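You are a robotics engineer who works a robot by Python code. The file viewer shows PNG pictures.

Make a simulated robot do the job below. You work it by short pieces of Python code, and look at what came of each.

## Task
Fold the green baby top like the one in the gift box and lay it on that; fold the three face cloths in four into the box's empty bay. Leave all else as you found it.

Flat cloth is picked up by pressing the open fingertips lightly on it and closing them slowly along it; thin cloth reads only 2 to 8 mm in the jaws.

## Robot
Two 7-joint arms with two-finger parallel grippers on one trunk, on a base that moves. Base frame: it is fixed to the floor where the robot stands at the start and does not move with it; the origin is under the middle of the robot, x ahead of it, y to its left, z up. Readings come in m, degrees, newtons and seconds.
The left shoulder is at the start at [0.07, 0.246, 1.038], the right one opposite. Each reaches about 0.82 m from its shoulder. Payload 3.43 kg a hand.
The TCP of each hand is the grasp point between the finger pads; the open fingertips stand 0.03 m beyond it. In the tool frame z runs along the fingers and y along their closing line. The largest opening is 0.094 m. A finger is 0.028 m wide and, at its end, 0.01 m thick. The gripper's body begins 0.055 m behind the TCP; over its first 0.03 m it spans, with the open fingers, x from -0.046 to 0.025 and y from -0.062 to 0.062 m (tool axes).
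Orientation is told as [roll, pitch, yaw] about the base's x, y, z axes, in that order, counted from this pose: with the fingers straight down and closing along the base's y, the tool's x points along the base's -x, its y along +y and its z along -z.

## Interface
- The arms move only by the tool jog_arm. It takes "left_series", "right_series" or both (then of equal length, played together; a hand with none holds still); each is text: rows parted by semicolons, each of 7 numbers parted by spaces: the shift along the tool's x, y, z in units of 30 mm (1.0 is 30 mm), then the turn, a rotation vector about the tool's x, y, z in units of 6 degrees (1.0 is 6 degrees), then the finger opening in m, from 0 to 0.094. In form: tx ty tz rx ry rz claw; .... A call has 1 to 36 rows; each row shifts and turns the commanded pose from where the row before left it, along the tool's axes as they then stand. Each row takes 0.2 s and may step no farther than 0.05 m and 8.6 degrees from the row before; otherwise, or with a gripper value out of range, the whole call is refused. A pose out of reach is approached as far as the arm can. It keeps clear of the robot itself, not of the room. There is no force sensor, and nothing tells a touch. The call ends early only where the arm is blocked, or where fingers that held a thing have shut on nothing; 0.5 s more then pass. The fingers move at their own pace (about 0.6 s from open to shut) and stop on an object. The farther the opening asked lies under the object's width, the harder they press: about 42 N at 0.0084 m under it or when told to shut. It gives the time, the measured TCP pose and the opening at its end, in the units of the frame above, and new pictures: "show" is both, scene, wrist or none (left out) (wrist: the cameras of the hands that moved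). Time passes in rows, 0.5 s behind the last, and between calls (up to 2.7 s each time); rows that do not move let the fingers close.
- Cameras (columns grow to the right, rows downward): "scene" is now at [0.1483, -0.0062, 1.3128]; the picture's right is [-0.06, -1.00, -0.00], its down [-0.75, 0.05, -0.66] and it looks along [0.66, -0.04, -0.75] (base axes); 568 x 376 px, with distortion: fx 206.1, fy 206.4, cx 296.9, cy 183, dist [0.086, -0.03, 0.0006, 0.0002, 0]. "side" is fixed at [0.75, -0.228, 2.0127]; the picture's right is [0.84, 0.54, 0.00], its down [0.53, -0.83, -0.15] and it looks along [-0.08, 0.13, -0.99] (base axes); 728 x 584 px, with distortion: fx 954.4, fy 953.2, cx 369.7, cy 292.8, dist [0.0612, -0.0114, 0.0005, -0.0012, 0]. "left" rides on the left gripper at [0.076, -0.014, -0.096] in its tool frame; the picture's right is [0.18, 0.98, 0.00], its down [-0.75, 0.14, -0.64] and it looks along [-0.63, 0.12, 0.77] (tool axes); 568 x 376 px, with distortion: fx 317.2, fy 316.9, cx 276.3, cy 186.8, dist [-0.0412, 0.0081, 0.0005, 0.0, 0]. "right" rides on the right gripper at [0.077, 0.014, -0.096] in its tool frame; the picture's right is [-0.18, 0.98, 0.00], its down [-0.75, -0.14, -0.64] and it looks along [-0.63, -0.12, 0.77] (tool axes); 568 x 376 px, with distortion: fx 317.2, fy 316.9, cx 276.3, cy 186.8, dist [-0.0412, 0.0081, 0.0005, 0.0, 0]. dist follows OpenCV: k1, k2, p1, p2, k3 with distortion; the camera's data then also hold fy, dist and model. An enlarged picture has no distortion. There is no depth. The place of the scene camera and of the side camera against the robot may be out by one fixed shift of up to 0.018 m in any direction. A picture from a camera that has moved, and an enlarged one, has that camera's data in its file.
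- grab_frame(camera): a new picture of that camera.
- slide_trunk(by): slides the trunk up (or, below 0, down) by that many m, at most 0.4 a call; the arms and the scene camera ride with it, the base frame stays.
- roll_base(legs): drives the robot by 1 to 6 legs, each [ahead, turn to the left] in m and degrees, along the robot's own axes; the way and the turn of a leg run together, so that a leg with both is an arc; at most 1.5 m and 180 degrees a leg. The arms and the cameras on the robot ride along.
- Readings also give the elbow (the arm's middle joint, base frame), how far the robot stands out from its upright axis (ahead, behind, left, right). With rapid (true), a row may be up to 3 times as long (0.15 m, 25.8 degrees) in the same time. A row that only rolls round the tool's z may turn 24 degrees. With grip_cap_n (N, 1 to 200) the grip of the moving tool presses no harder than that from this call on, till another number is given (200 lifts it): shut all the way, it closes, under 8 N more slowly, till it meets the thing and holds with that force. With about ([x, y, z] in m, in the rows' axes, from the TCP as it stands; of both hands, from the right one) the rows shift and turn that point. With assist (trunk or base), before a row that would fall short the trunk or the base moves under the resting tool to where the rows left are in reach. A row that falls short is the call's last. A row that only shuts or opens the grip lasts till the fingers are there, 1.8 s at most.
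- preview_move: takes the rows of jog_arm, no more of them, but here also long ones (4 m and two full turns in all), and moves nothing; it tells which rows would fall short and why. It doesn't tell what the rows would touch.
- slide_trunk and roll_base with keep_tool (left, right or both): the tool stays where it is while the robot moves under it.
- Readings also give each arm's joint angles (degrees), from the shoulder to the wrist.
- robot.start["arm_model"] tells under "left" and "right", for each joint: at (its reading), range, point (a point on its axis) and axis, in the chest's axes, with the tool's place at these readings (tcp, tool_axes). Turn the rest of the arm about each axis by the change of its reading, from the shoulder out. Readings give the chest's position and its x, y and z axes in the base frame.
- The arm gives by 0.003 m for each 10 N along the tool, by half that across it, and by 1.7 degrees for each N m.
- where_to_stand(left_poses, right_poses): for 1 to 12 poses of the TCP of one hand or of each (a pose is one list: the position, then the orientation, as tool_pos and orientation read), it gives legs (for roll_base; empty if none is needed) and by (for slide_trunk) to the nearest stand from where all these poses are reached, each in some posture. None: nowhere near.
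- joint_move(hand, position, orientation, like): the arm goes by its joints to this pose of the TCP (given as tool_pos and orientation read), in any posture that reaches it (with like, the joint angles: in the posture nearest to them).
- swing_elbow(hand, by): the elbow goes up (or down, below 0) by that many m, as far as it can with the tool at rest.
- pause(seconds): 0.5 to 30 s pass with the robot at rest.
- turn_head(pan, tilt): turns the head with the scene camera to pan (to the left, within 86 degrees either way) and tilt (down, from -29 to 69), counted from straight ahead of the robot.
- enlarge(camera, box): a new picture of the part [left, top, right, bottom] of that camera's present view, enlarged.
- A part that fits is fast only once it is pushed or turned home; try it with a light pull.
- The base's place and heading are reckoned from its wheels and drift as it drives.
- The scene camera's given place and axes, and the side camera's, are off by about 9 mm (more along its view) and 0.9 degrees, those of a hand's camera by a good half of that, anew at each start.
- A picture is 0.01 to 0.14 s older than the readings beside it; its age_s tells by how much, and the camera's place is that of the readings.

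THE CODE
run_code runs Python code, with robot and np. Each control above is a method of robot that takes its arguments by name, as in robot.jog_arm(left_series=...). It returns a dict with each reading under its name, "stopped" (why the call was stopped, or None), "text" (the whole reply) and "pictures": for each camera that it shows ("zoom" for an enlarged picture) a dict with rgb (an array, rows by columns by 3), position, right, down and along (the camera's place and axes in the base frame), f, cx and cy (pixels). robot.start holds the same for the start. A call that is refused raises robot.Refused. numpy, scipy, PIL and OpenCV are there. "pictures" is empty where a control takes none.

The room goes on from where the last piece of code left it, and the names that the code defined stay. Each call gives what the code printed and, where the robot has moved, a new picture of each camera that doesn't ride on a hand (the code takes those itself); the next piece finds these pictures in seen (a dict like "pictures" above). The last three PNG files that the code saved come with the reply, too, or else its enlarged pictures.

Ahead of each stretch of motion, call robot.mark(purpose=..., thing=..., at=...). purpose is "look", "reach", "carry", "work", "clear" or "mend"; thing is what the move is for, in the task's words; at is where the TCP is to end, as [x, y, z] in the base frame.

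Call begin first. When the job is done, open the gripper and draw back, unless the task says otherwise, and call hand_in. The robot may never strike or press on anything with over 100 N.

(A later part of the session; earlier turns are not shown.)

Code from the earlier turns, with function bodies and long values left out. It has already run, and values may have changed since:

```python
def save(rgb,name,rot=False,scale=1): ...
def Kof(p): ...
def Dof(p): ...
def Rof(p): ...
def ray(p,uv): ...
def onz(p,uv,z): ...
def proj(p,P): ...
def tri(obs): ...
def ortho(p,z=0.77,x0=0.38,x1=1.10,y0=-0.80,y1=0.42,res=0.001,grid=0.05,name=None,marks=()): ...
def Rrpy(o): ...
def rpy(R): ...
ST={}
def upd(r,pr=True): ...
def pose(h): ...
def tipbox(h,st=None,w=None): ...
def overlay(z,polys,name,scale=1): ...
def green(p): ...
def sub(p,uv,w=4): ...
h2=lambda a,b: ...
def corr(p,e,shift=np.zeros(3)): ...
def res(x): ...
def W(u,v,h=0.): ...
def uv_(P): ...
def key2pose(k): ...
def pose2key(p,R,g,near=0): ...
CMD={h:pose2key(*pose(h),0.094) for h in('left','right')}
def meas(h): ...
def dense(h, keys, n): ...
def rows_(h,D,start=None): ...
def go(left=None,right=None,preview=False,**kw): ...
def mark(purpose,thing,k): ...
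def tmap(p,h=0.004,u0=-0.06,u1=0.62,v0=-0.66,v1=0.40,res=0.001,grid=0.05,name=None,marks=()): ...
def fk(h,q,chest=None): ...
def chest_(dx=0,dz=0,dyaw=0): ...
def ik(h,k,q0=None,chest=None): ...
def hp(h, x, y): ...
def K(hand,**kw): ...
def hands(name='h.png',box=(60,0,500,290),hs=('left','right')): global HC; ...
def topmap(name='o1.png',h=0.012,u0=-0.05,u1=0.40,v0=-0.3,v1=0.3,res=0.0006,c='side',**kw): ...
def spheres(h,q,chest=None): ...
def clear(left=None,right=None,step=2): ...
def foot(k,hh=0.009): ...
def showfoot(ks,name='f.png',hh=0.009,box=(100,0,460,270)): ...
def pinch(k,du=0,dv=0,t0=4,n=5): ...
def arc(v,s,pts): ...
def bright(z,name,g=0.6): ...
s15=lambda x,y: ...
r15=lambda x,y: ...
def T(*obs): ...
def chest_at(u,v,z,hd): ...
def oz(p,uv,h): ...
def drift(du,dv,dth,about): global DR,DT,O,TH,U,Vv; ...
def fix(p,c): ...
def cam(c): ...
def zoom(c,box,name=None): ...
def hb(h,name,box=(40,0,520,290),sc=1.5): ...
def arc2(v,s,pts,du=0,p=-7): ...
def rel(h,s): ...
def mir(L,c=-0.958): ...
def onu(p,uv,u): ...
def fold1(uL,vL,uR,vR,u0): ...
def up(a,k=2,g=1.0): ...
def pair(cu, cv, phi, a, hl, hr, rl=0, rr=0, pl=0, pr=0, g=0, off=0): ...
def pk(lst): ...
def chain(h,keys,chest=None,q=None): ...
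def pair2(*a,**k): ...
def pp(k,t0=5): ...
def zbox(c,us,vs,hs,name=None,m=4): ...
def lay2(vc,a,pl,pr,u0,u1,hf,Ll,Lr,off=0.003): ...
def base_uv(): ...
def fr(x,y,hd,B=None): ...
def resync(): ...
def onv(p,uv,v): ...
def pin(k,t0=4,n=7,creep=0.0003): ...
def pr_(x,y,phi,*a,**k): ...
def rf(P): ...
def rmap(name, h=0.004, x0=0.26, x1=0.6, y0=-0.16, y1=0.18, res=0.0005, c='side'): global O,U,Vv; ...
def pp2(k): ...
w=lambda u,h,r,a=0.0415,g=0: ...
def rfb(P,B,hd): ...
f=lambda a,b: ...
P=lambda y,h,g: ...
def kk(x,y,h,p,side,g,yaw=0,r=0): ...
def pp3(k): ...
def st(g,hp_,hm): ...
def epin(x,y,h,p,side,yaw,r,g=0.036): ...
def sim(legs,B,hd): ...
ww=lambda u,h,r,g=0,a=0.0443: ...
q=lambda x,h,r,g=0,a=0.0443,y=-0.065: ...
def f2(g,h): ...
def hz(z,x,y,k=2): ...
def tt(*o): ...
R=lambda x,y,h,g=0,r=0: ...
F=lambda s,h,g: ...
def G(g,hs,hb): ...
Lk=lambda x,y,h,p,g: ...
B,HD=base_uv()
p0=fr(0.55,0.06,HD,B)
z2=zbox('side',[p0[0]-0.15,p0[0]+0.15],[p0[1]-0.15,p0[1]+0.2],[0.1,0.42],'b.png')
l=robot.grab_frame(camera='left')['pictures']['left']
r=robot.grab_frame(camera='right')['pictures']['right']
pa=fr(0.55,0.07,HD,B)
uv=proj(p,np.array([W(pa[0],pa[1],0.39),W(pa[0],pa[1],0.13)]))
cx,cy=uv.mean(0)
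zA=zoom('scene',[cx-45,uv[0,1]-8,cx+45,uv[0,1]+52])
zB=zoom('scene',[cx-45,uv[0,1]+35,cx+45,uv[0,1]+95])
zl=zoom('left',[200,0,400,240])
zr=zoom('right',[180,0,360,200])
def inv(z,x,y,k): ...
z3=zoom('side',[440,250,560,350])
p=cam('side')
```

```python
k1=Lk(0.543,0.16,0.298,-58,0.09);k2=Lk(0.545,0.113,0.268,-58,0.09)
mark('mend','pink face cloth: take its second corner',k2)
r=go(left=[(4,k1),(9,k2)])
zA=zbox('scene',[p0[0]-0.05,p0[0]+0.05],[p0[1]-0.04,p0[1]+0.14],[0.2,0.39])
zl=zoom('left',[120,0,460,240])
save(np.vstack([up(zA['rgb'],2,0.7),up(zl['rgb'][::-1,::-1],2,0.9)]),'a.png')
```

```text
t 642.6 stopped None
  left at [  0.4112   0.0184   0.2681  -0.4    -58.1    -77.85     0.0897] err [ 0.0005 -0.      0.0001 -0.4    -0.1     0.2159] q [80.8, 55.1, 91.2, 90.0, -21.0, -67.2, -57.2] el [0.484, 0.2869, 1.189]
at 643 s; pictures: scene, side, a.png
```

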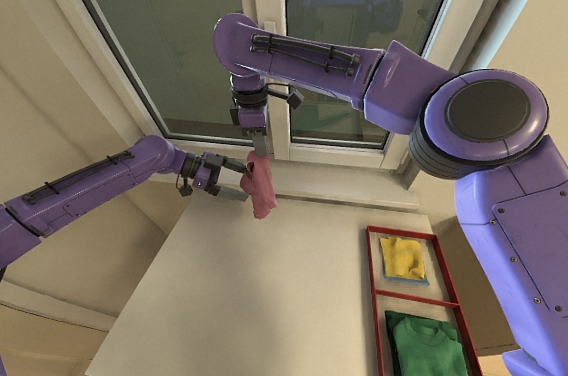

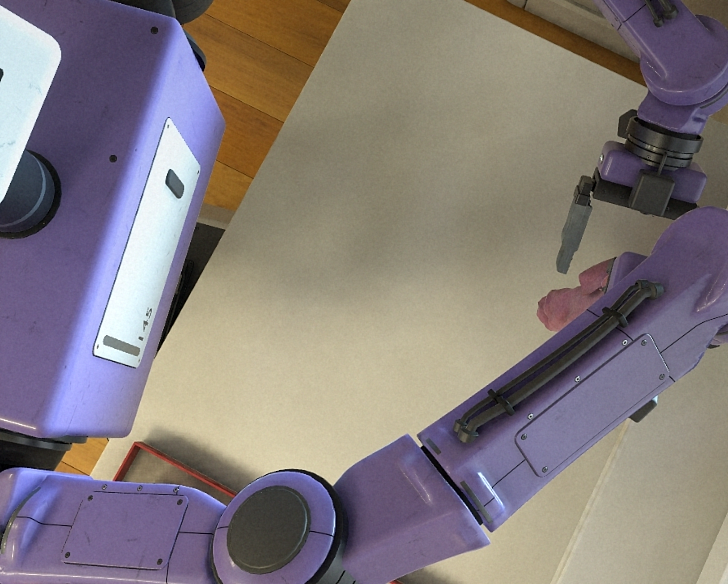

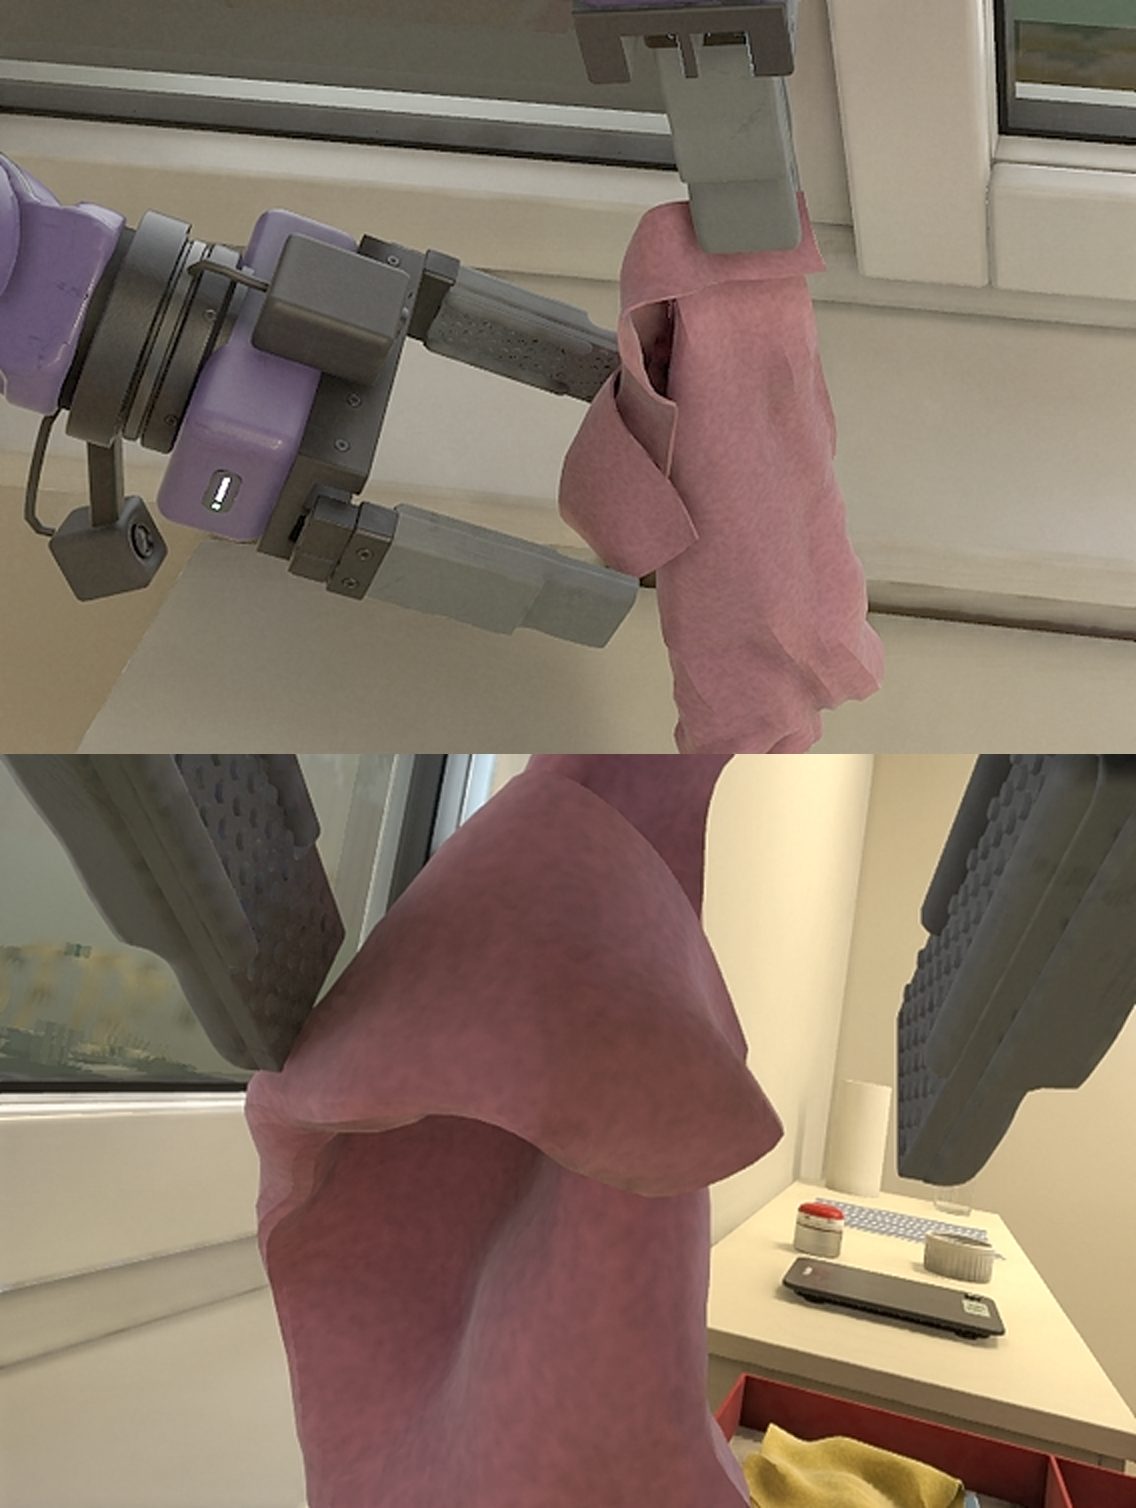

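```python
k1=Lk(0.543,0.109,0.266,-58,0.07);k2=Lk(0.54,0.109,0.266,-58,0.012);k3=k2.copy();k3[6]=0
mark('mend','pink face cloth: take its second corner',k3)
r=go(left=[(2,k1),(7,k2),(9,k3)])
zA=zbox('scene',[p0[0]-0.05,p0[0]+0.05],[p0[1]-0.04,p0[1]+0.14],[0.2,0.39])
zl=zoom('left',[120,0,460,240])
save(np.vstack([up(zA['rgb'],2,0.7),up(zl['rgb'][::-1,::-1],2,0.9)]),'a.png')
```

```text
t 651.1 stopped None
  left at [  0.4072   0.0134   0.2661  -0.6    -58.2    -77.65     0.0074] err [ 0.0007 -0.      0.0001 -0.6    -0.2     0.4159] q [80.8, 55.4, 90.8, 91.3, -21.5, -65.9, -57.2] el [0.482, 0.288, 1.189]
at 651 s; pictures: scene, side, a.png
```

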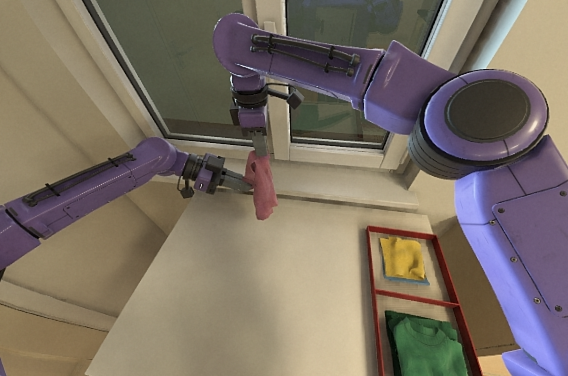

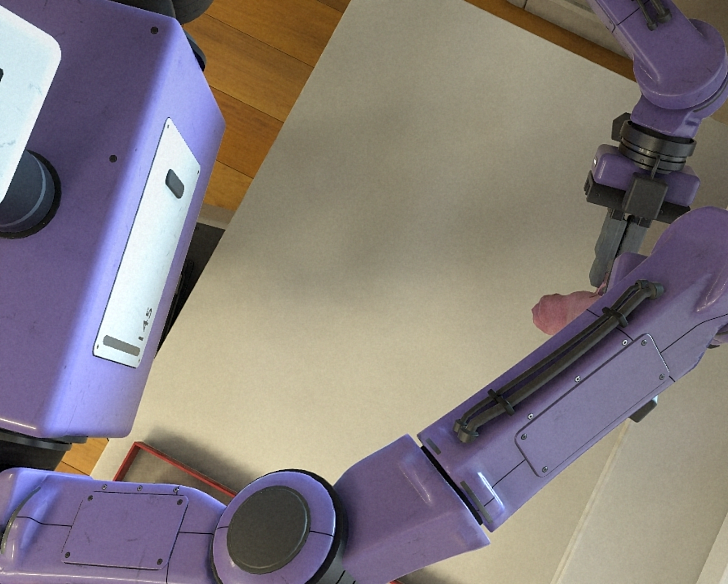

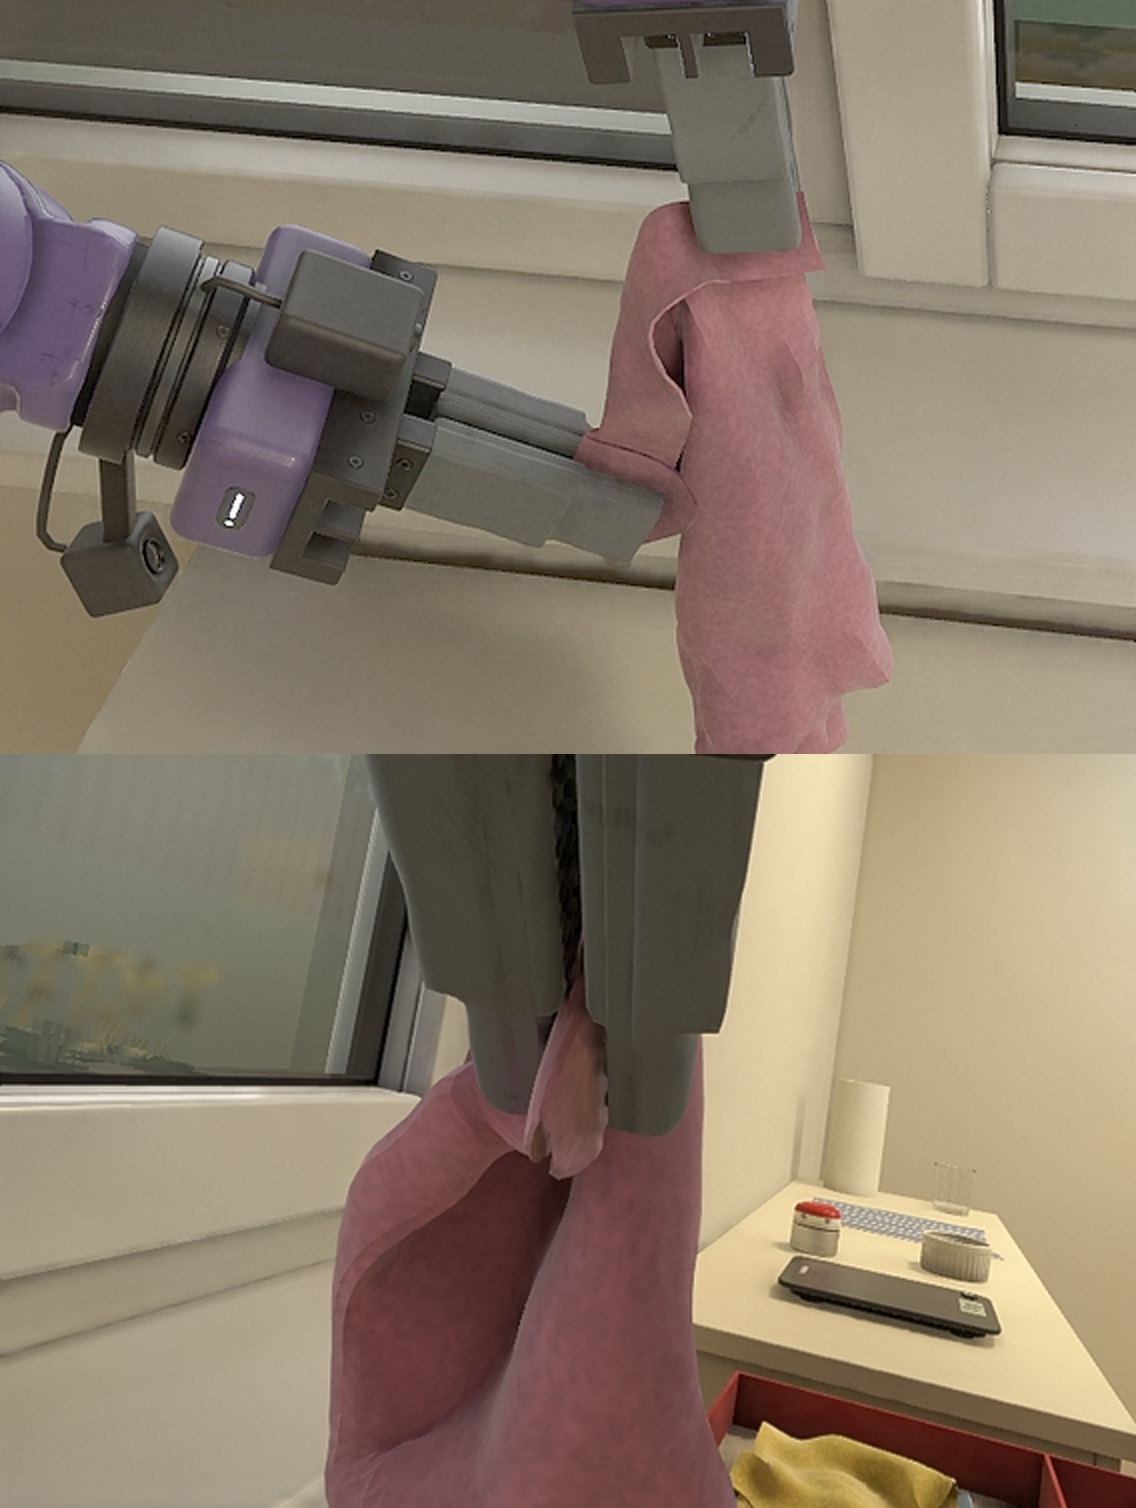

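```python
k1=Lk(0.543,0.15,0.30,-50,0);k2=Lk(0.546,0.175,0.365,-35,0)
mark('mend','pink face cloth: spread it between the hands',k2)
clear(left=[(5,k1),(10,k2)])
r=go(left=[(5,k1),(10,k2)])
zA=zbox('scene',[p0[0]-0.07,p0[0]+0.05],[p0[1]-0.06,p0[1]+0.18],[0.1,0.39])
zl=zoom('left',[100,0,480,260]);zr=zoom('right',[100,0,480,260])
save(up(zA['rgb'],3,0.7),'a.png')
save(np.vstack([up(zl['rgb'][::-1,::-1],2,0.9),up(zr['rgb'][::-1,::-1],2,1.1)]),'b.png')
```

```text
clearance [0.091, 0.089, 0.077, 0.059, 0.053]
t 653.7 stopped None
  left at [  0.3992   0.0797   0.3653  -0.2    -35.     -77.95     0.0074] err [ 0.0004  0.0004  0.0003 -0.2     0.      0.1159] q [102.9, 54.5, 87.2, 88.7, -25.8, -93.2, -28.6] el [0.484, 0.285, 1.261]
at 654 s; pictures: scene, side, a.png, b.png
```

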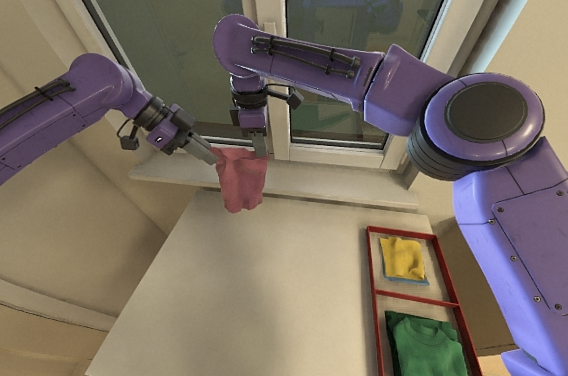

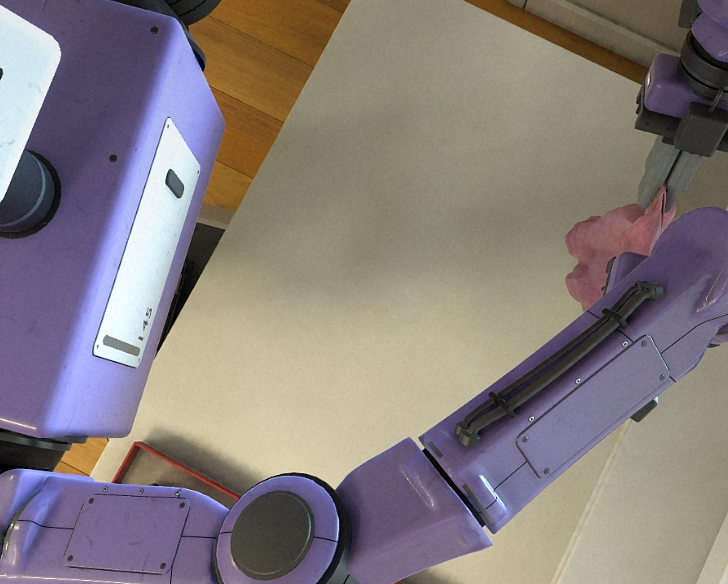

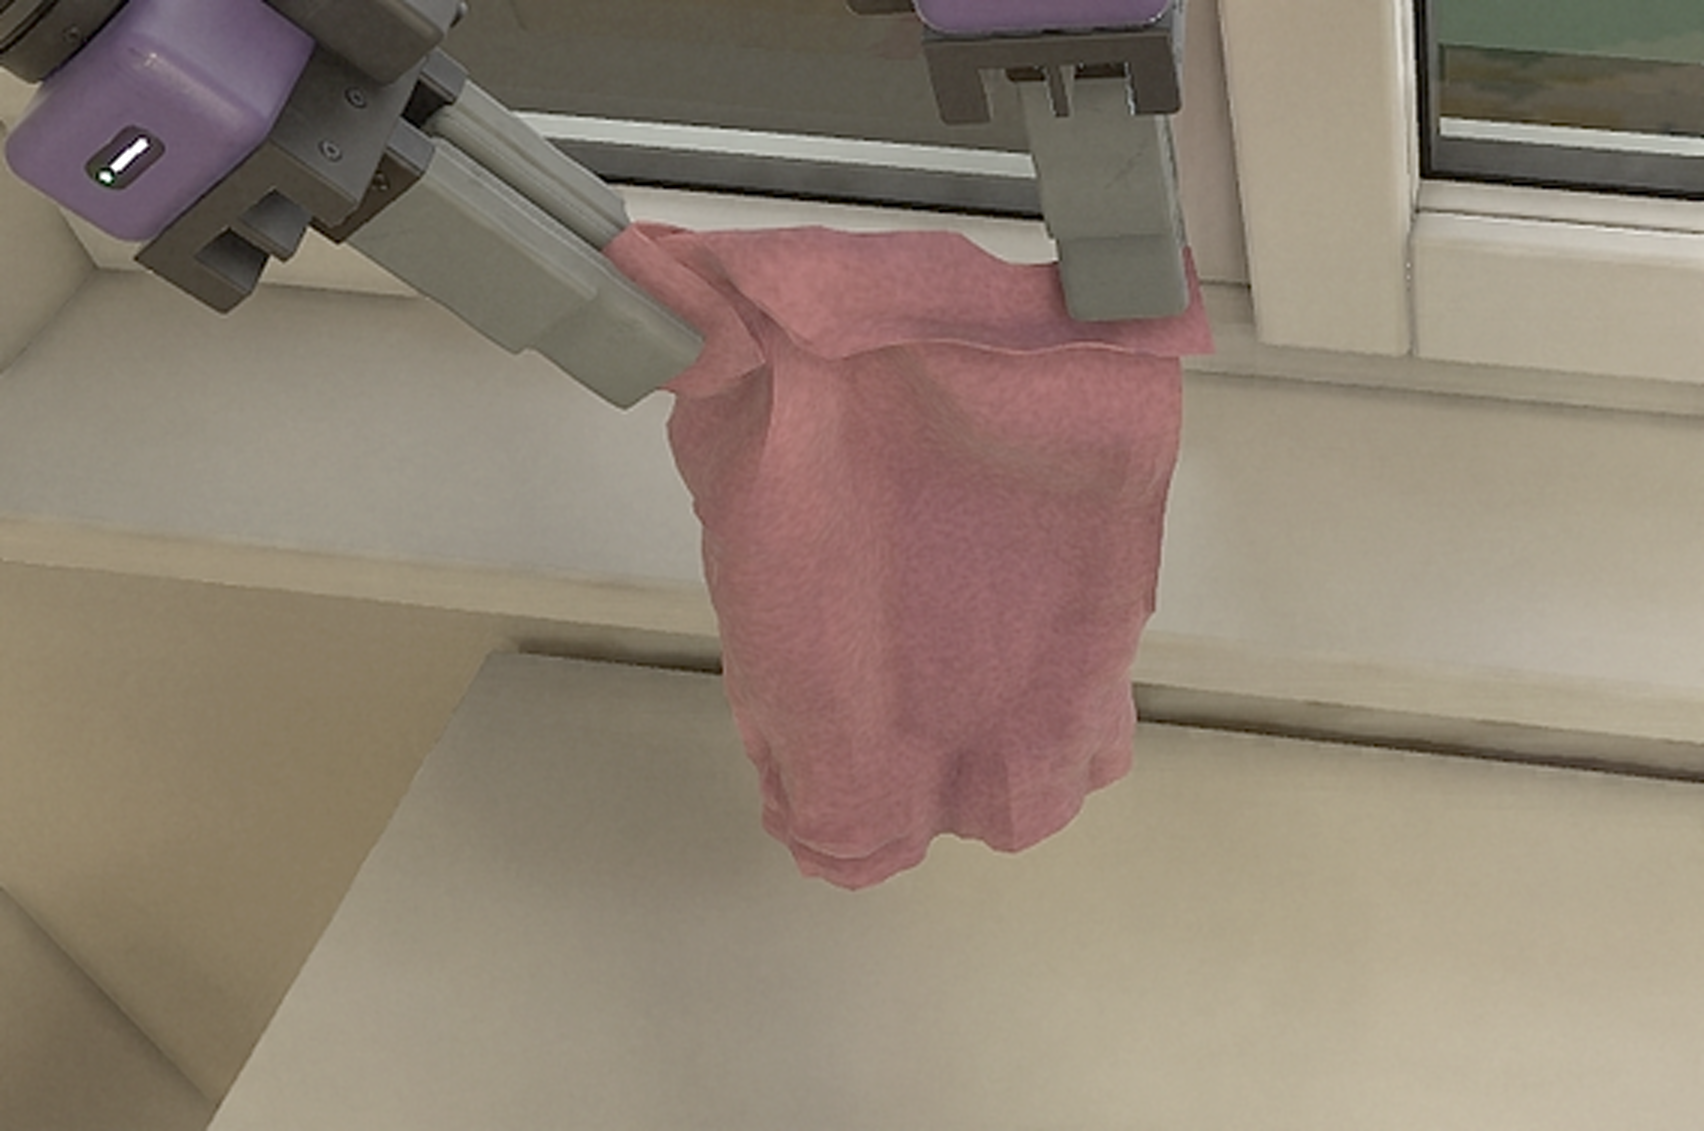

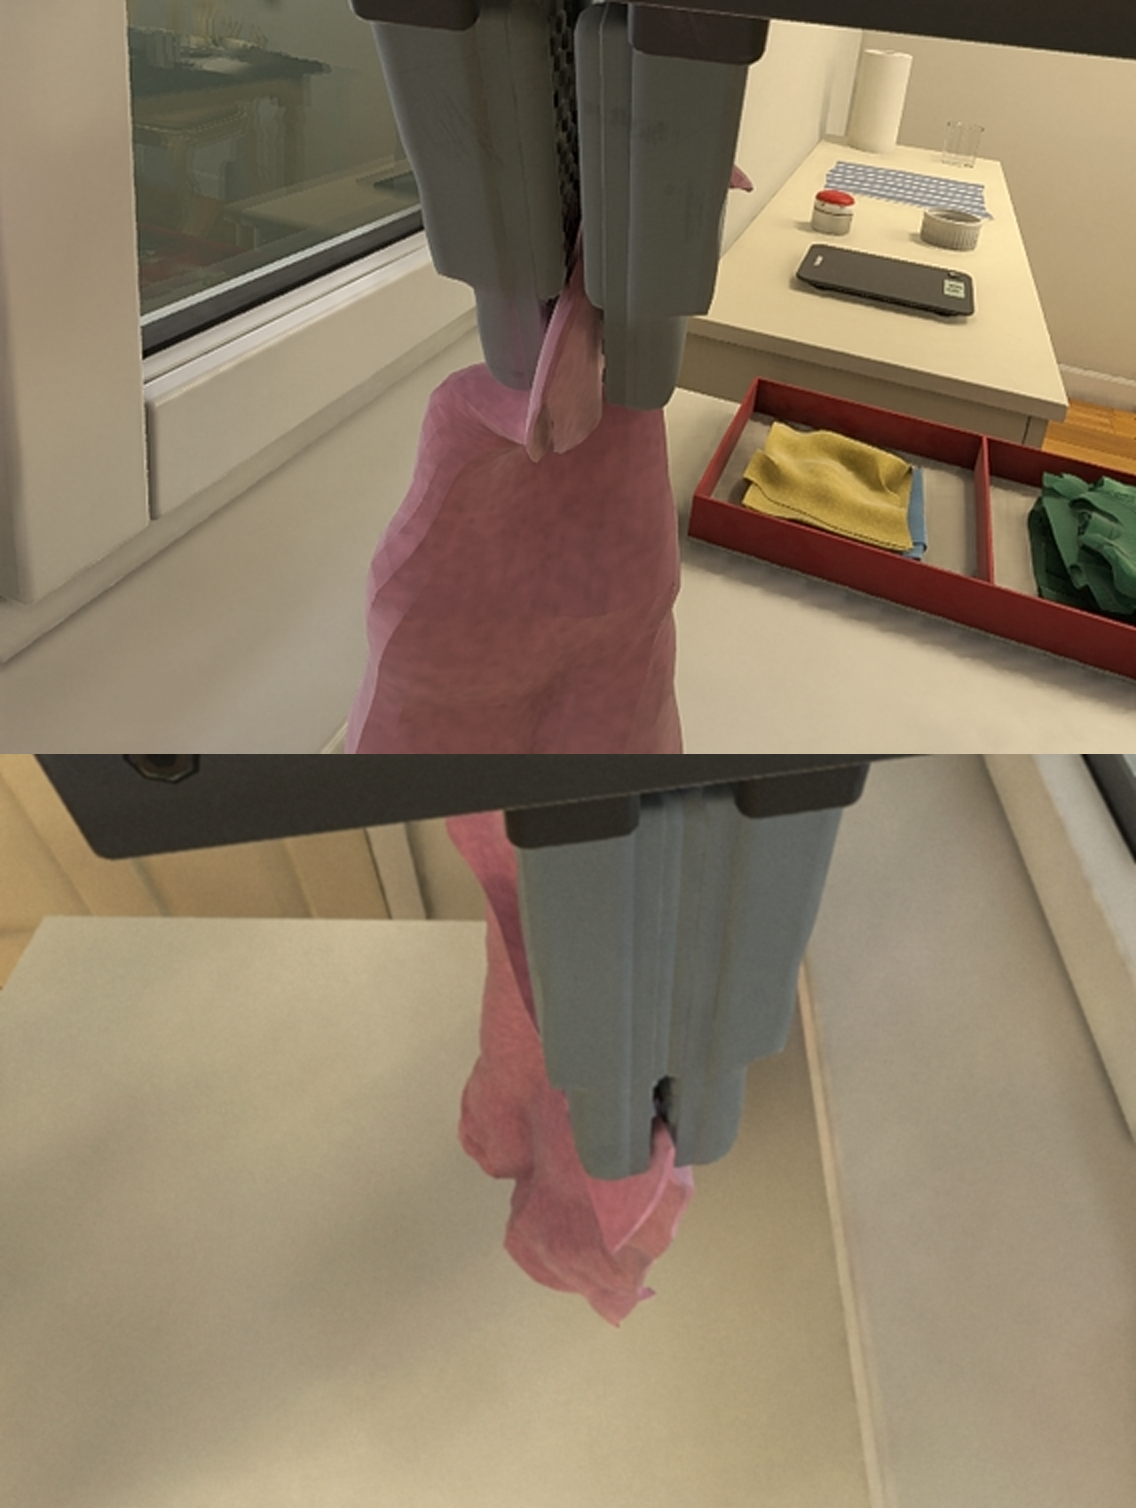

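```python
z3=zbox('side',[p0[0]-0.08,p0[0]+0.03],[p0[1]-0.04,p0[1]+0.14],[0.14,0.38]);save(up(z3['rgb'],2,0.8),'a.png')
zr=zoom('right',[220,20,370,170]);zl=zoom('left',[170,0,370,160])
save(np.vstack([up(zl['rgb'][::-1,::-1],2,0.8),up(zr['rgb'][::-1,::-1],2,1.1)]),'b.png')
zA=zoom('scene',[210,140,280,186]);zB=zoom('scene',[210,175,280,221])
save(np.vstack([up(zA['rgb'],2,0.7),up(zB['rgb'],2,0.7)]),'c.png')
```

```text
at 655 s; pictures: a.png, b.png, c.png
```

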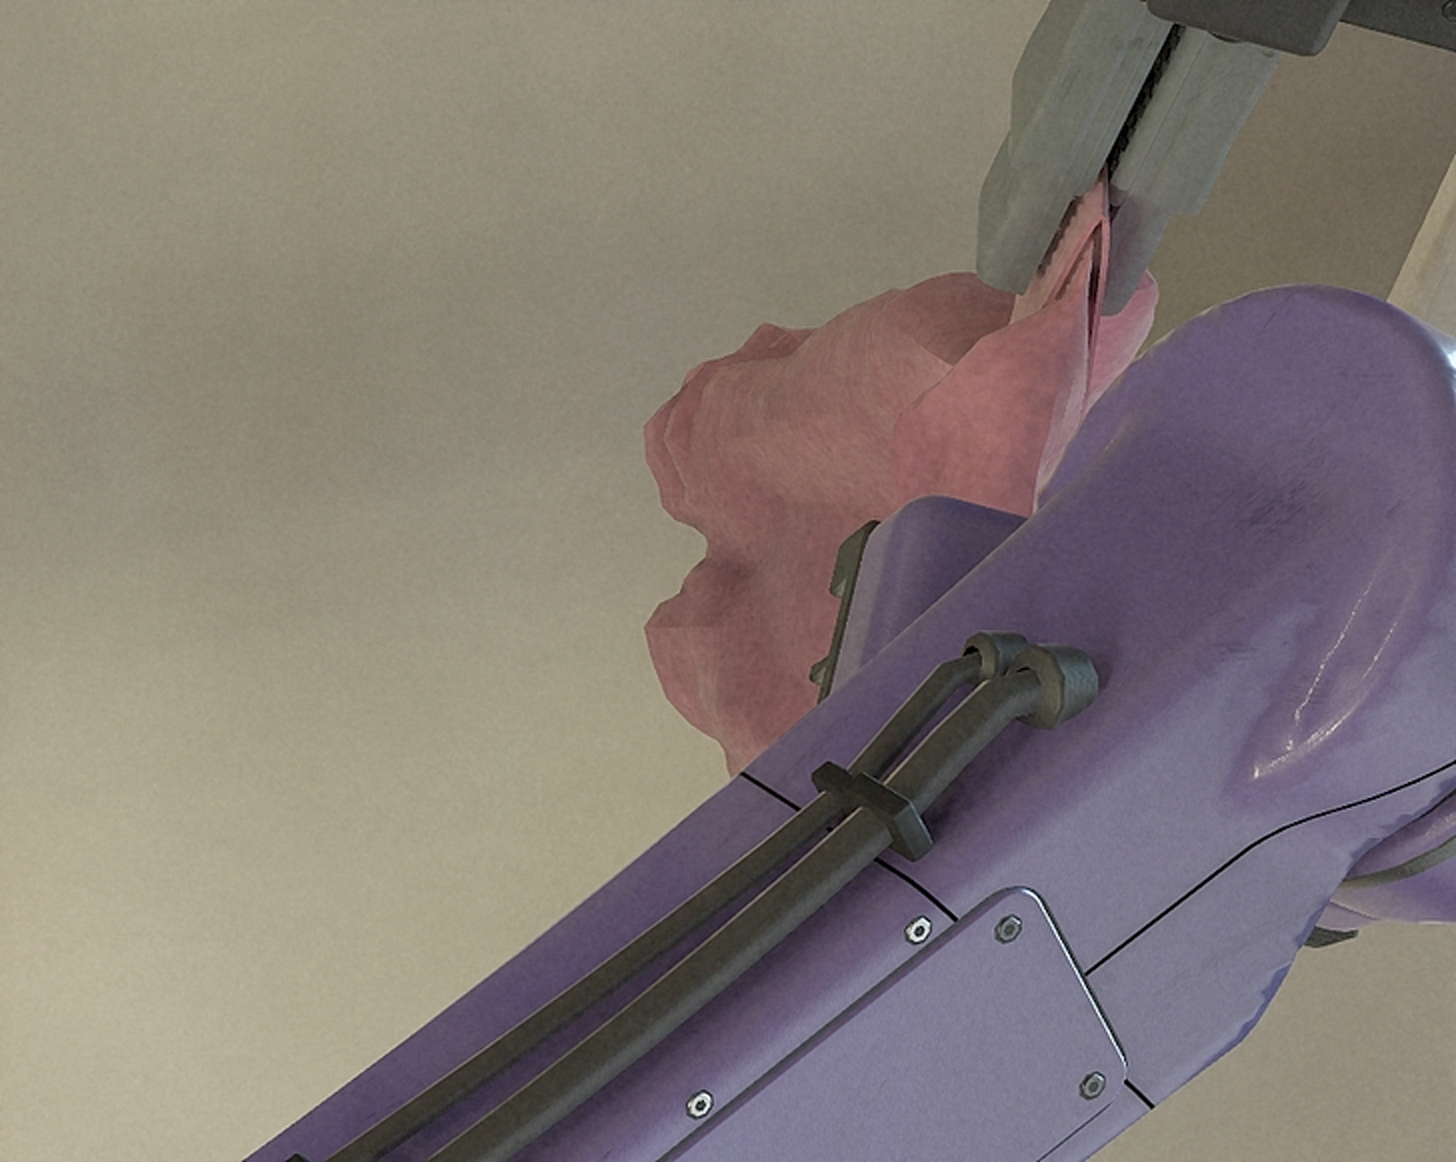

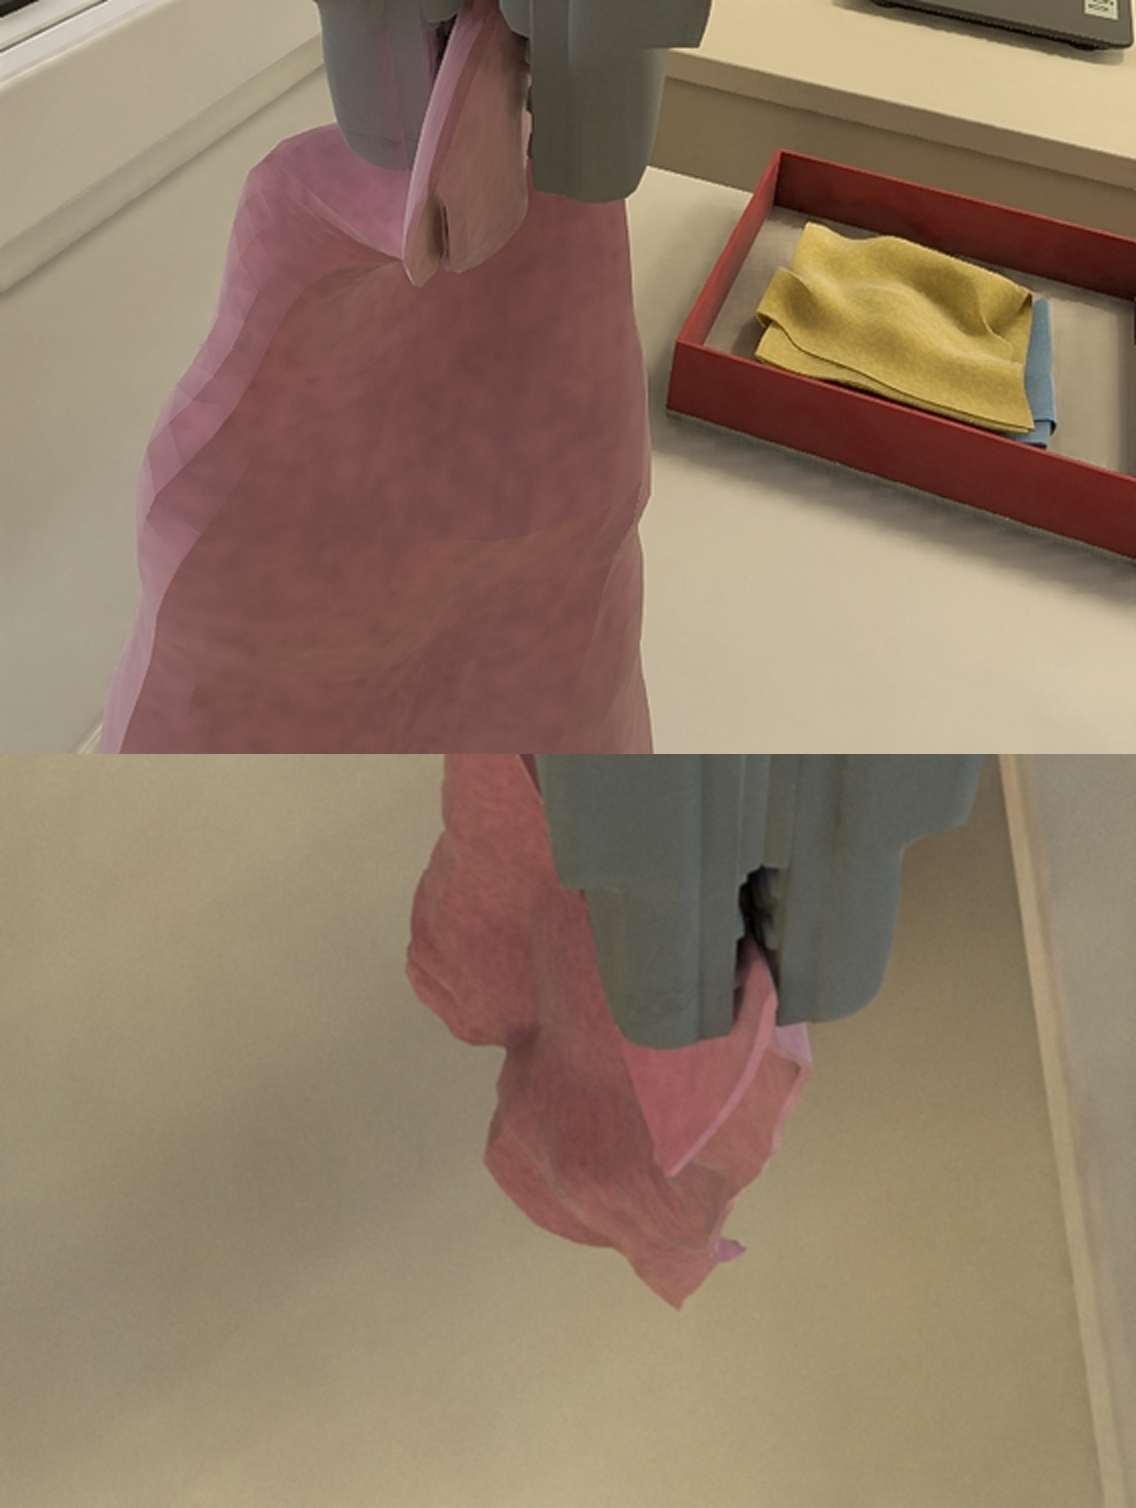

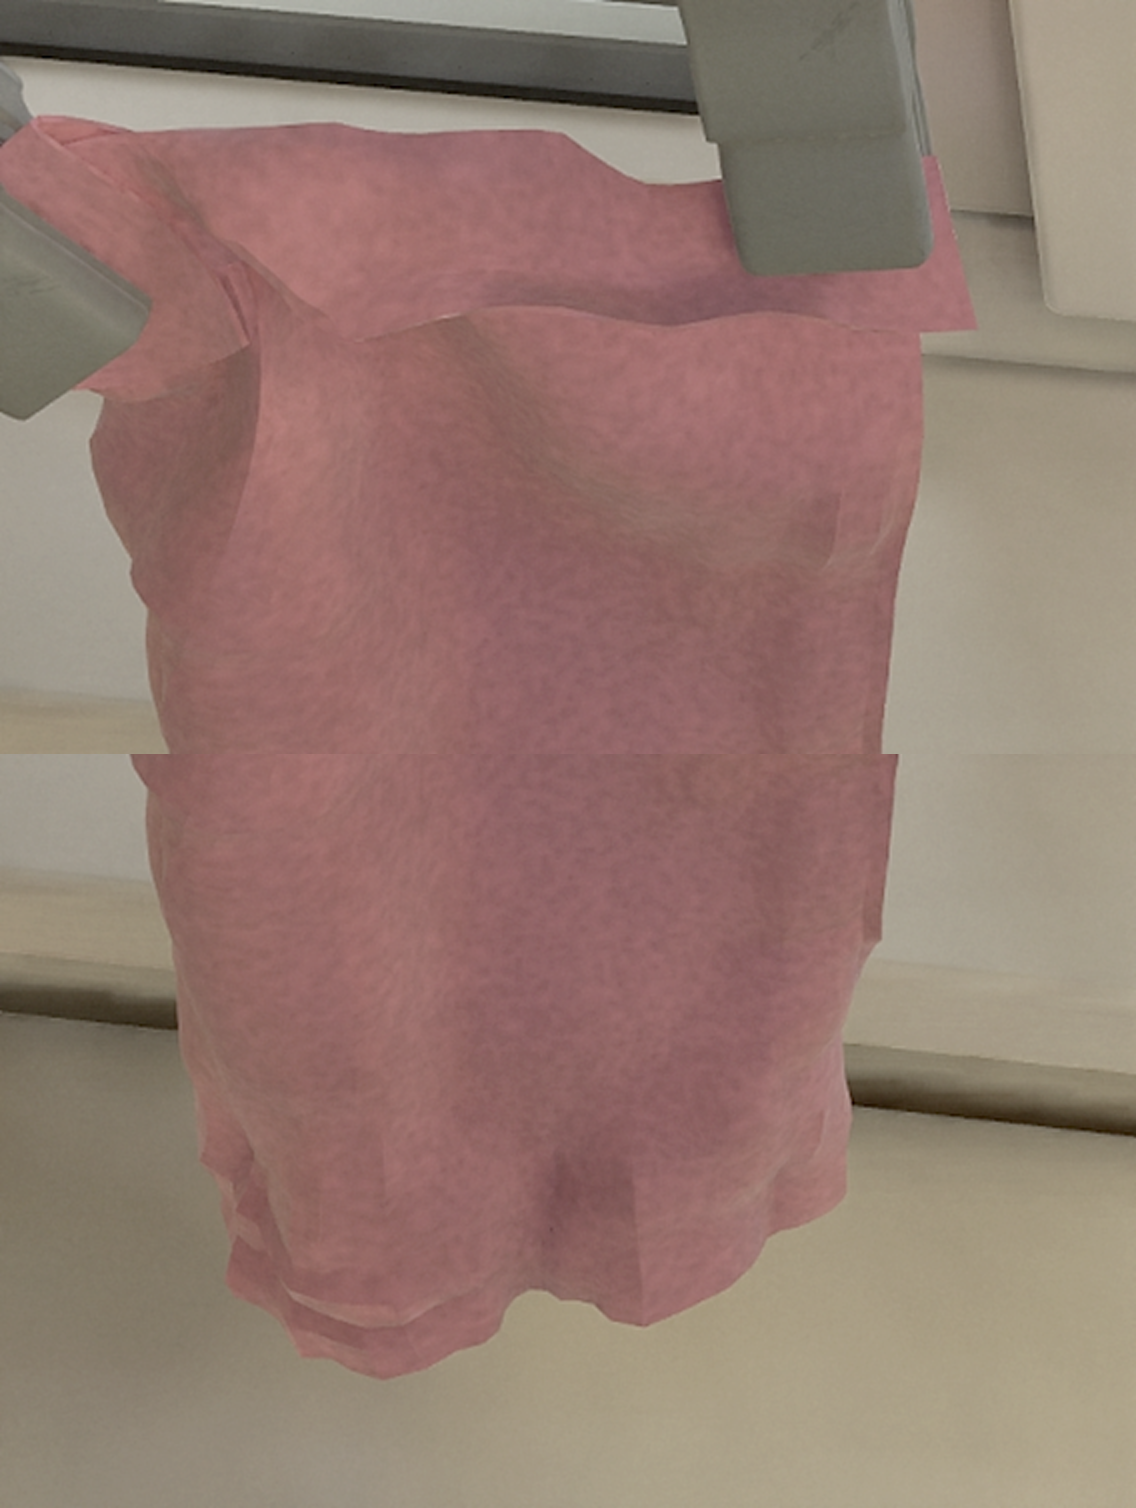

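```python
k2=Lk(0.546,0.215,0.368,-35,0)
mark('mend','pink face cloth: draw the clinging halves apart',k2)
r=go(left=[(3,CMD['left'].copy()),(12,k2)],grip_cap_n=7)
print(rf(meas('right')))
zA=zbox('scene',[p0[0]-0.07,p0[0]+0.05],[p0[1]-0.06,p0[1]+0.22],[0.1,0.39])
zl=zoom('left',[100,0,480,260]);zr=zoom('right',[100,0,480,260])
save(up(zA['rgb'],3,0.7),'a.png')
save(np.vstack([up(zl['rgb'][::-1,::-1],2,0.9),up(zr['rgb'][::-1,::-1],2,1.1)]),'b.png')
```

```text
t 657.6 stopped None
  left at [  0.3907   0.1182   0.3679  -0.1    -35.1    -77.95     0.0068] err [ 0.0002 -0.0002 -0.0001 -0.1    -0.1     0.1159] q [103.8, 58.1, 86.4, 86.9, -23.0, -97.2, -31.4] el [0.467, 0.292, 1.26]
[  0.5492   0.0603   0.3749  -0.1      0.1    102.05     0.0023]
at 658 s; pictures: scene, side, a.png, b.png
```

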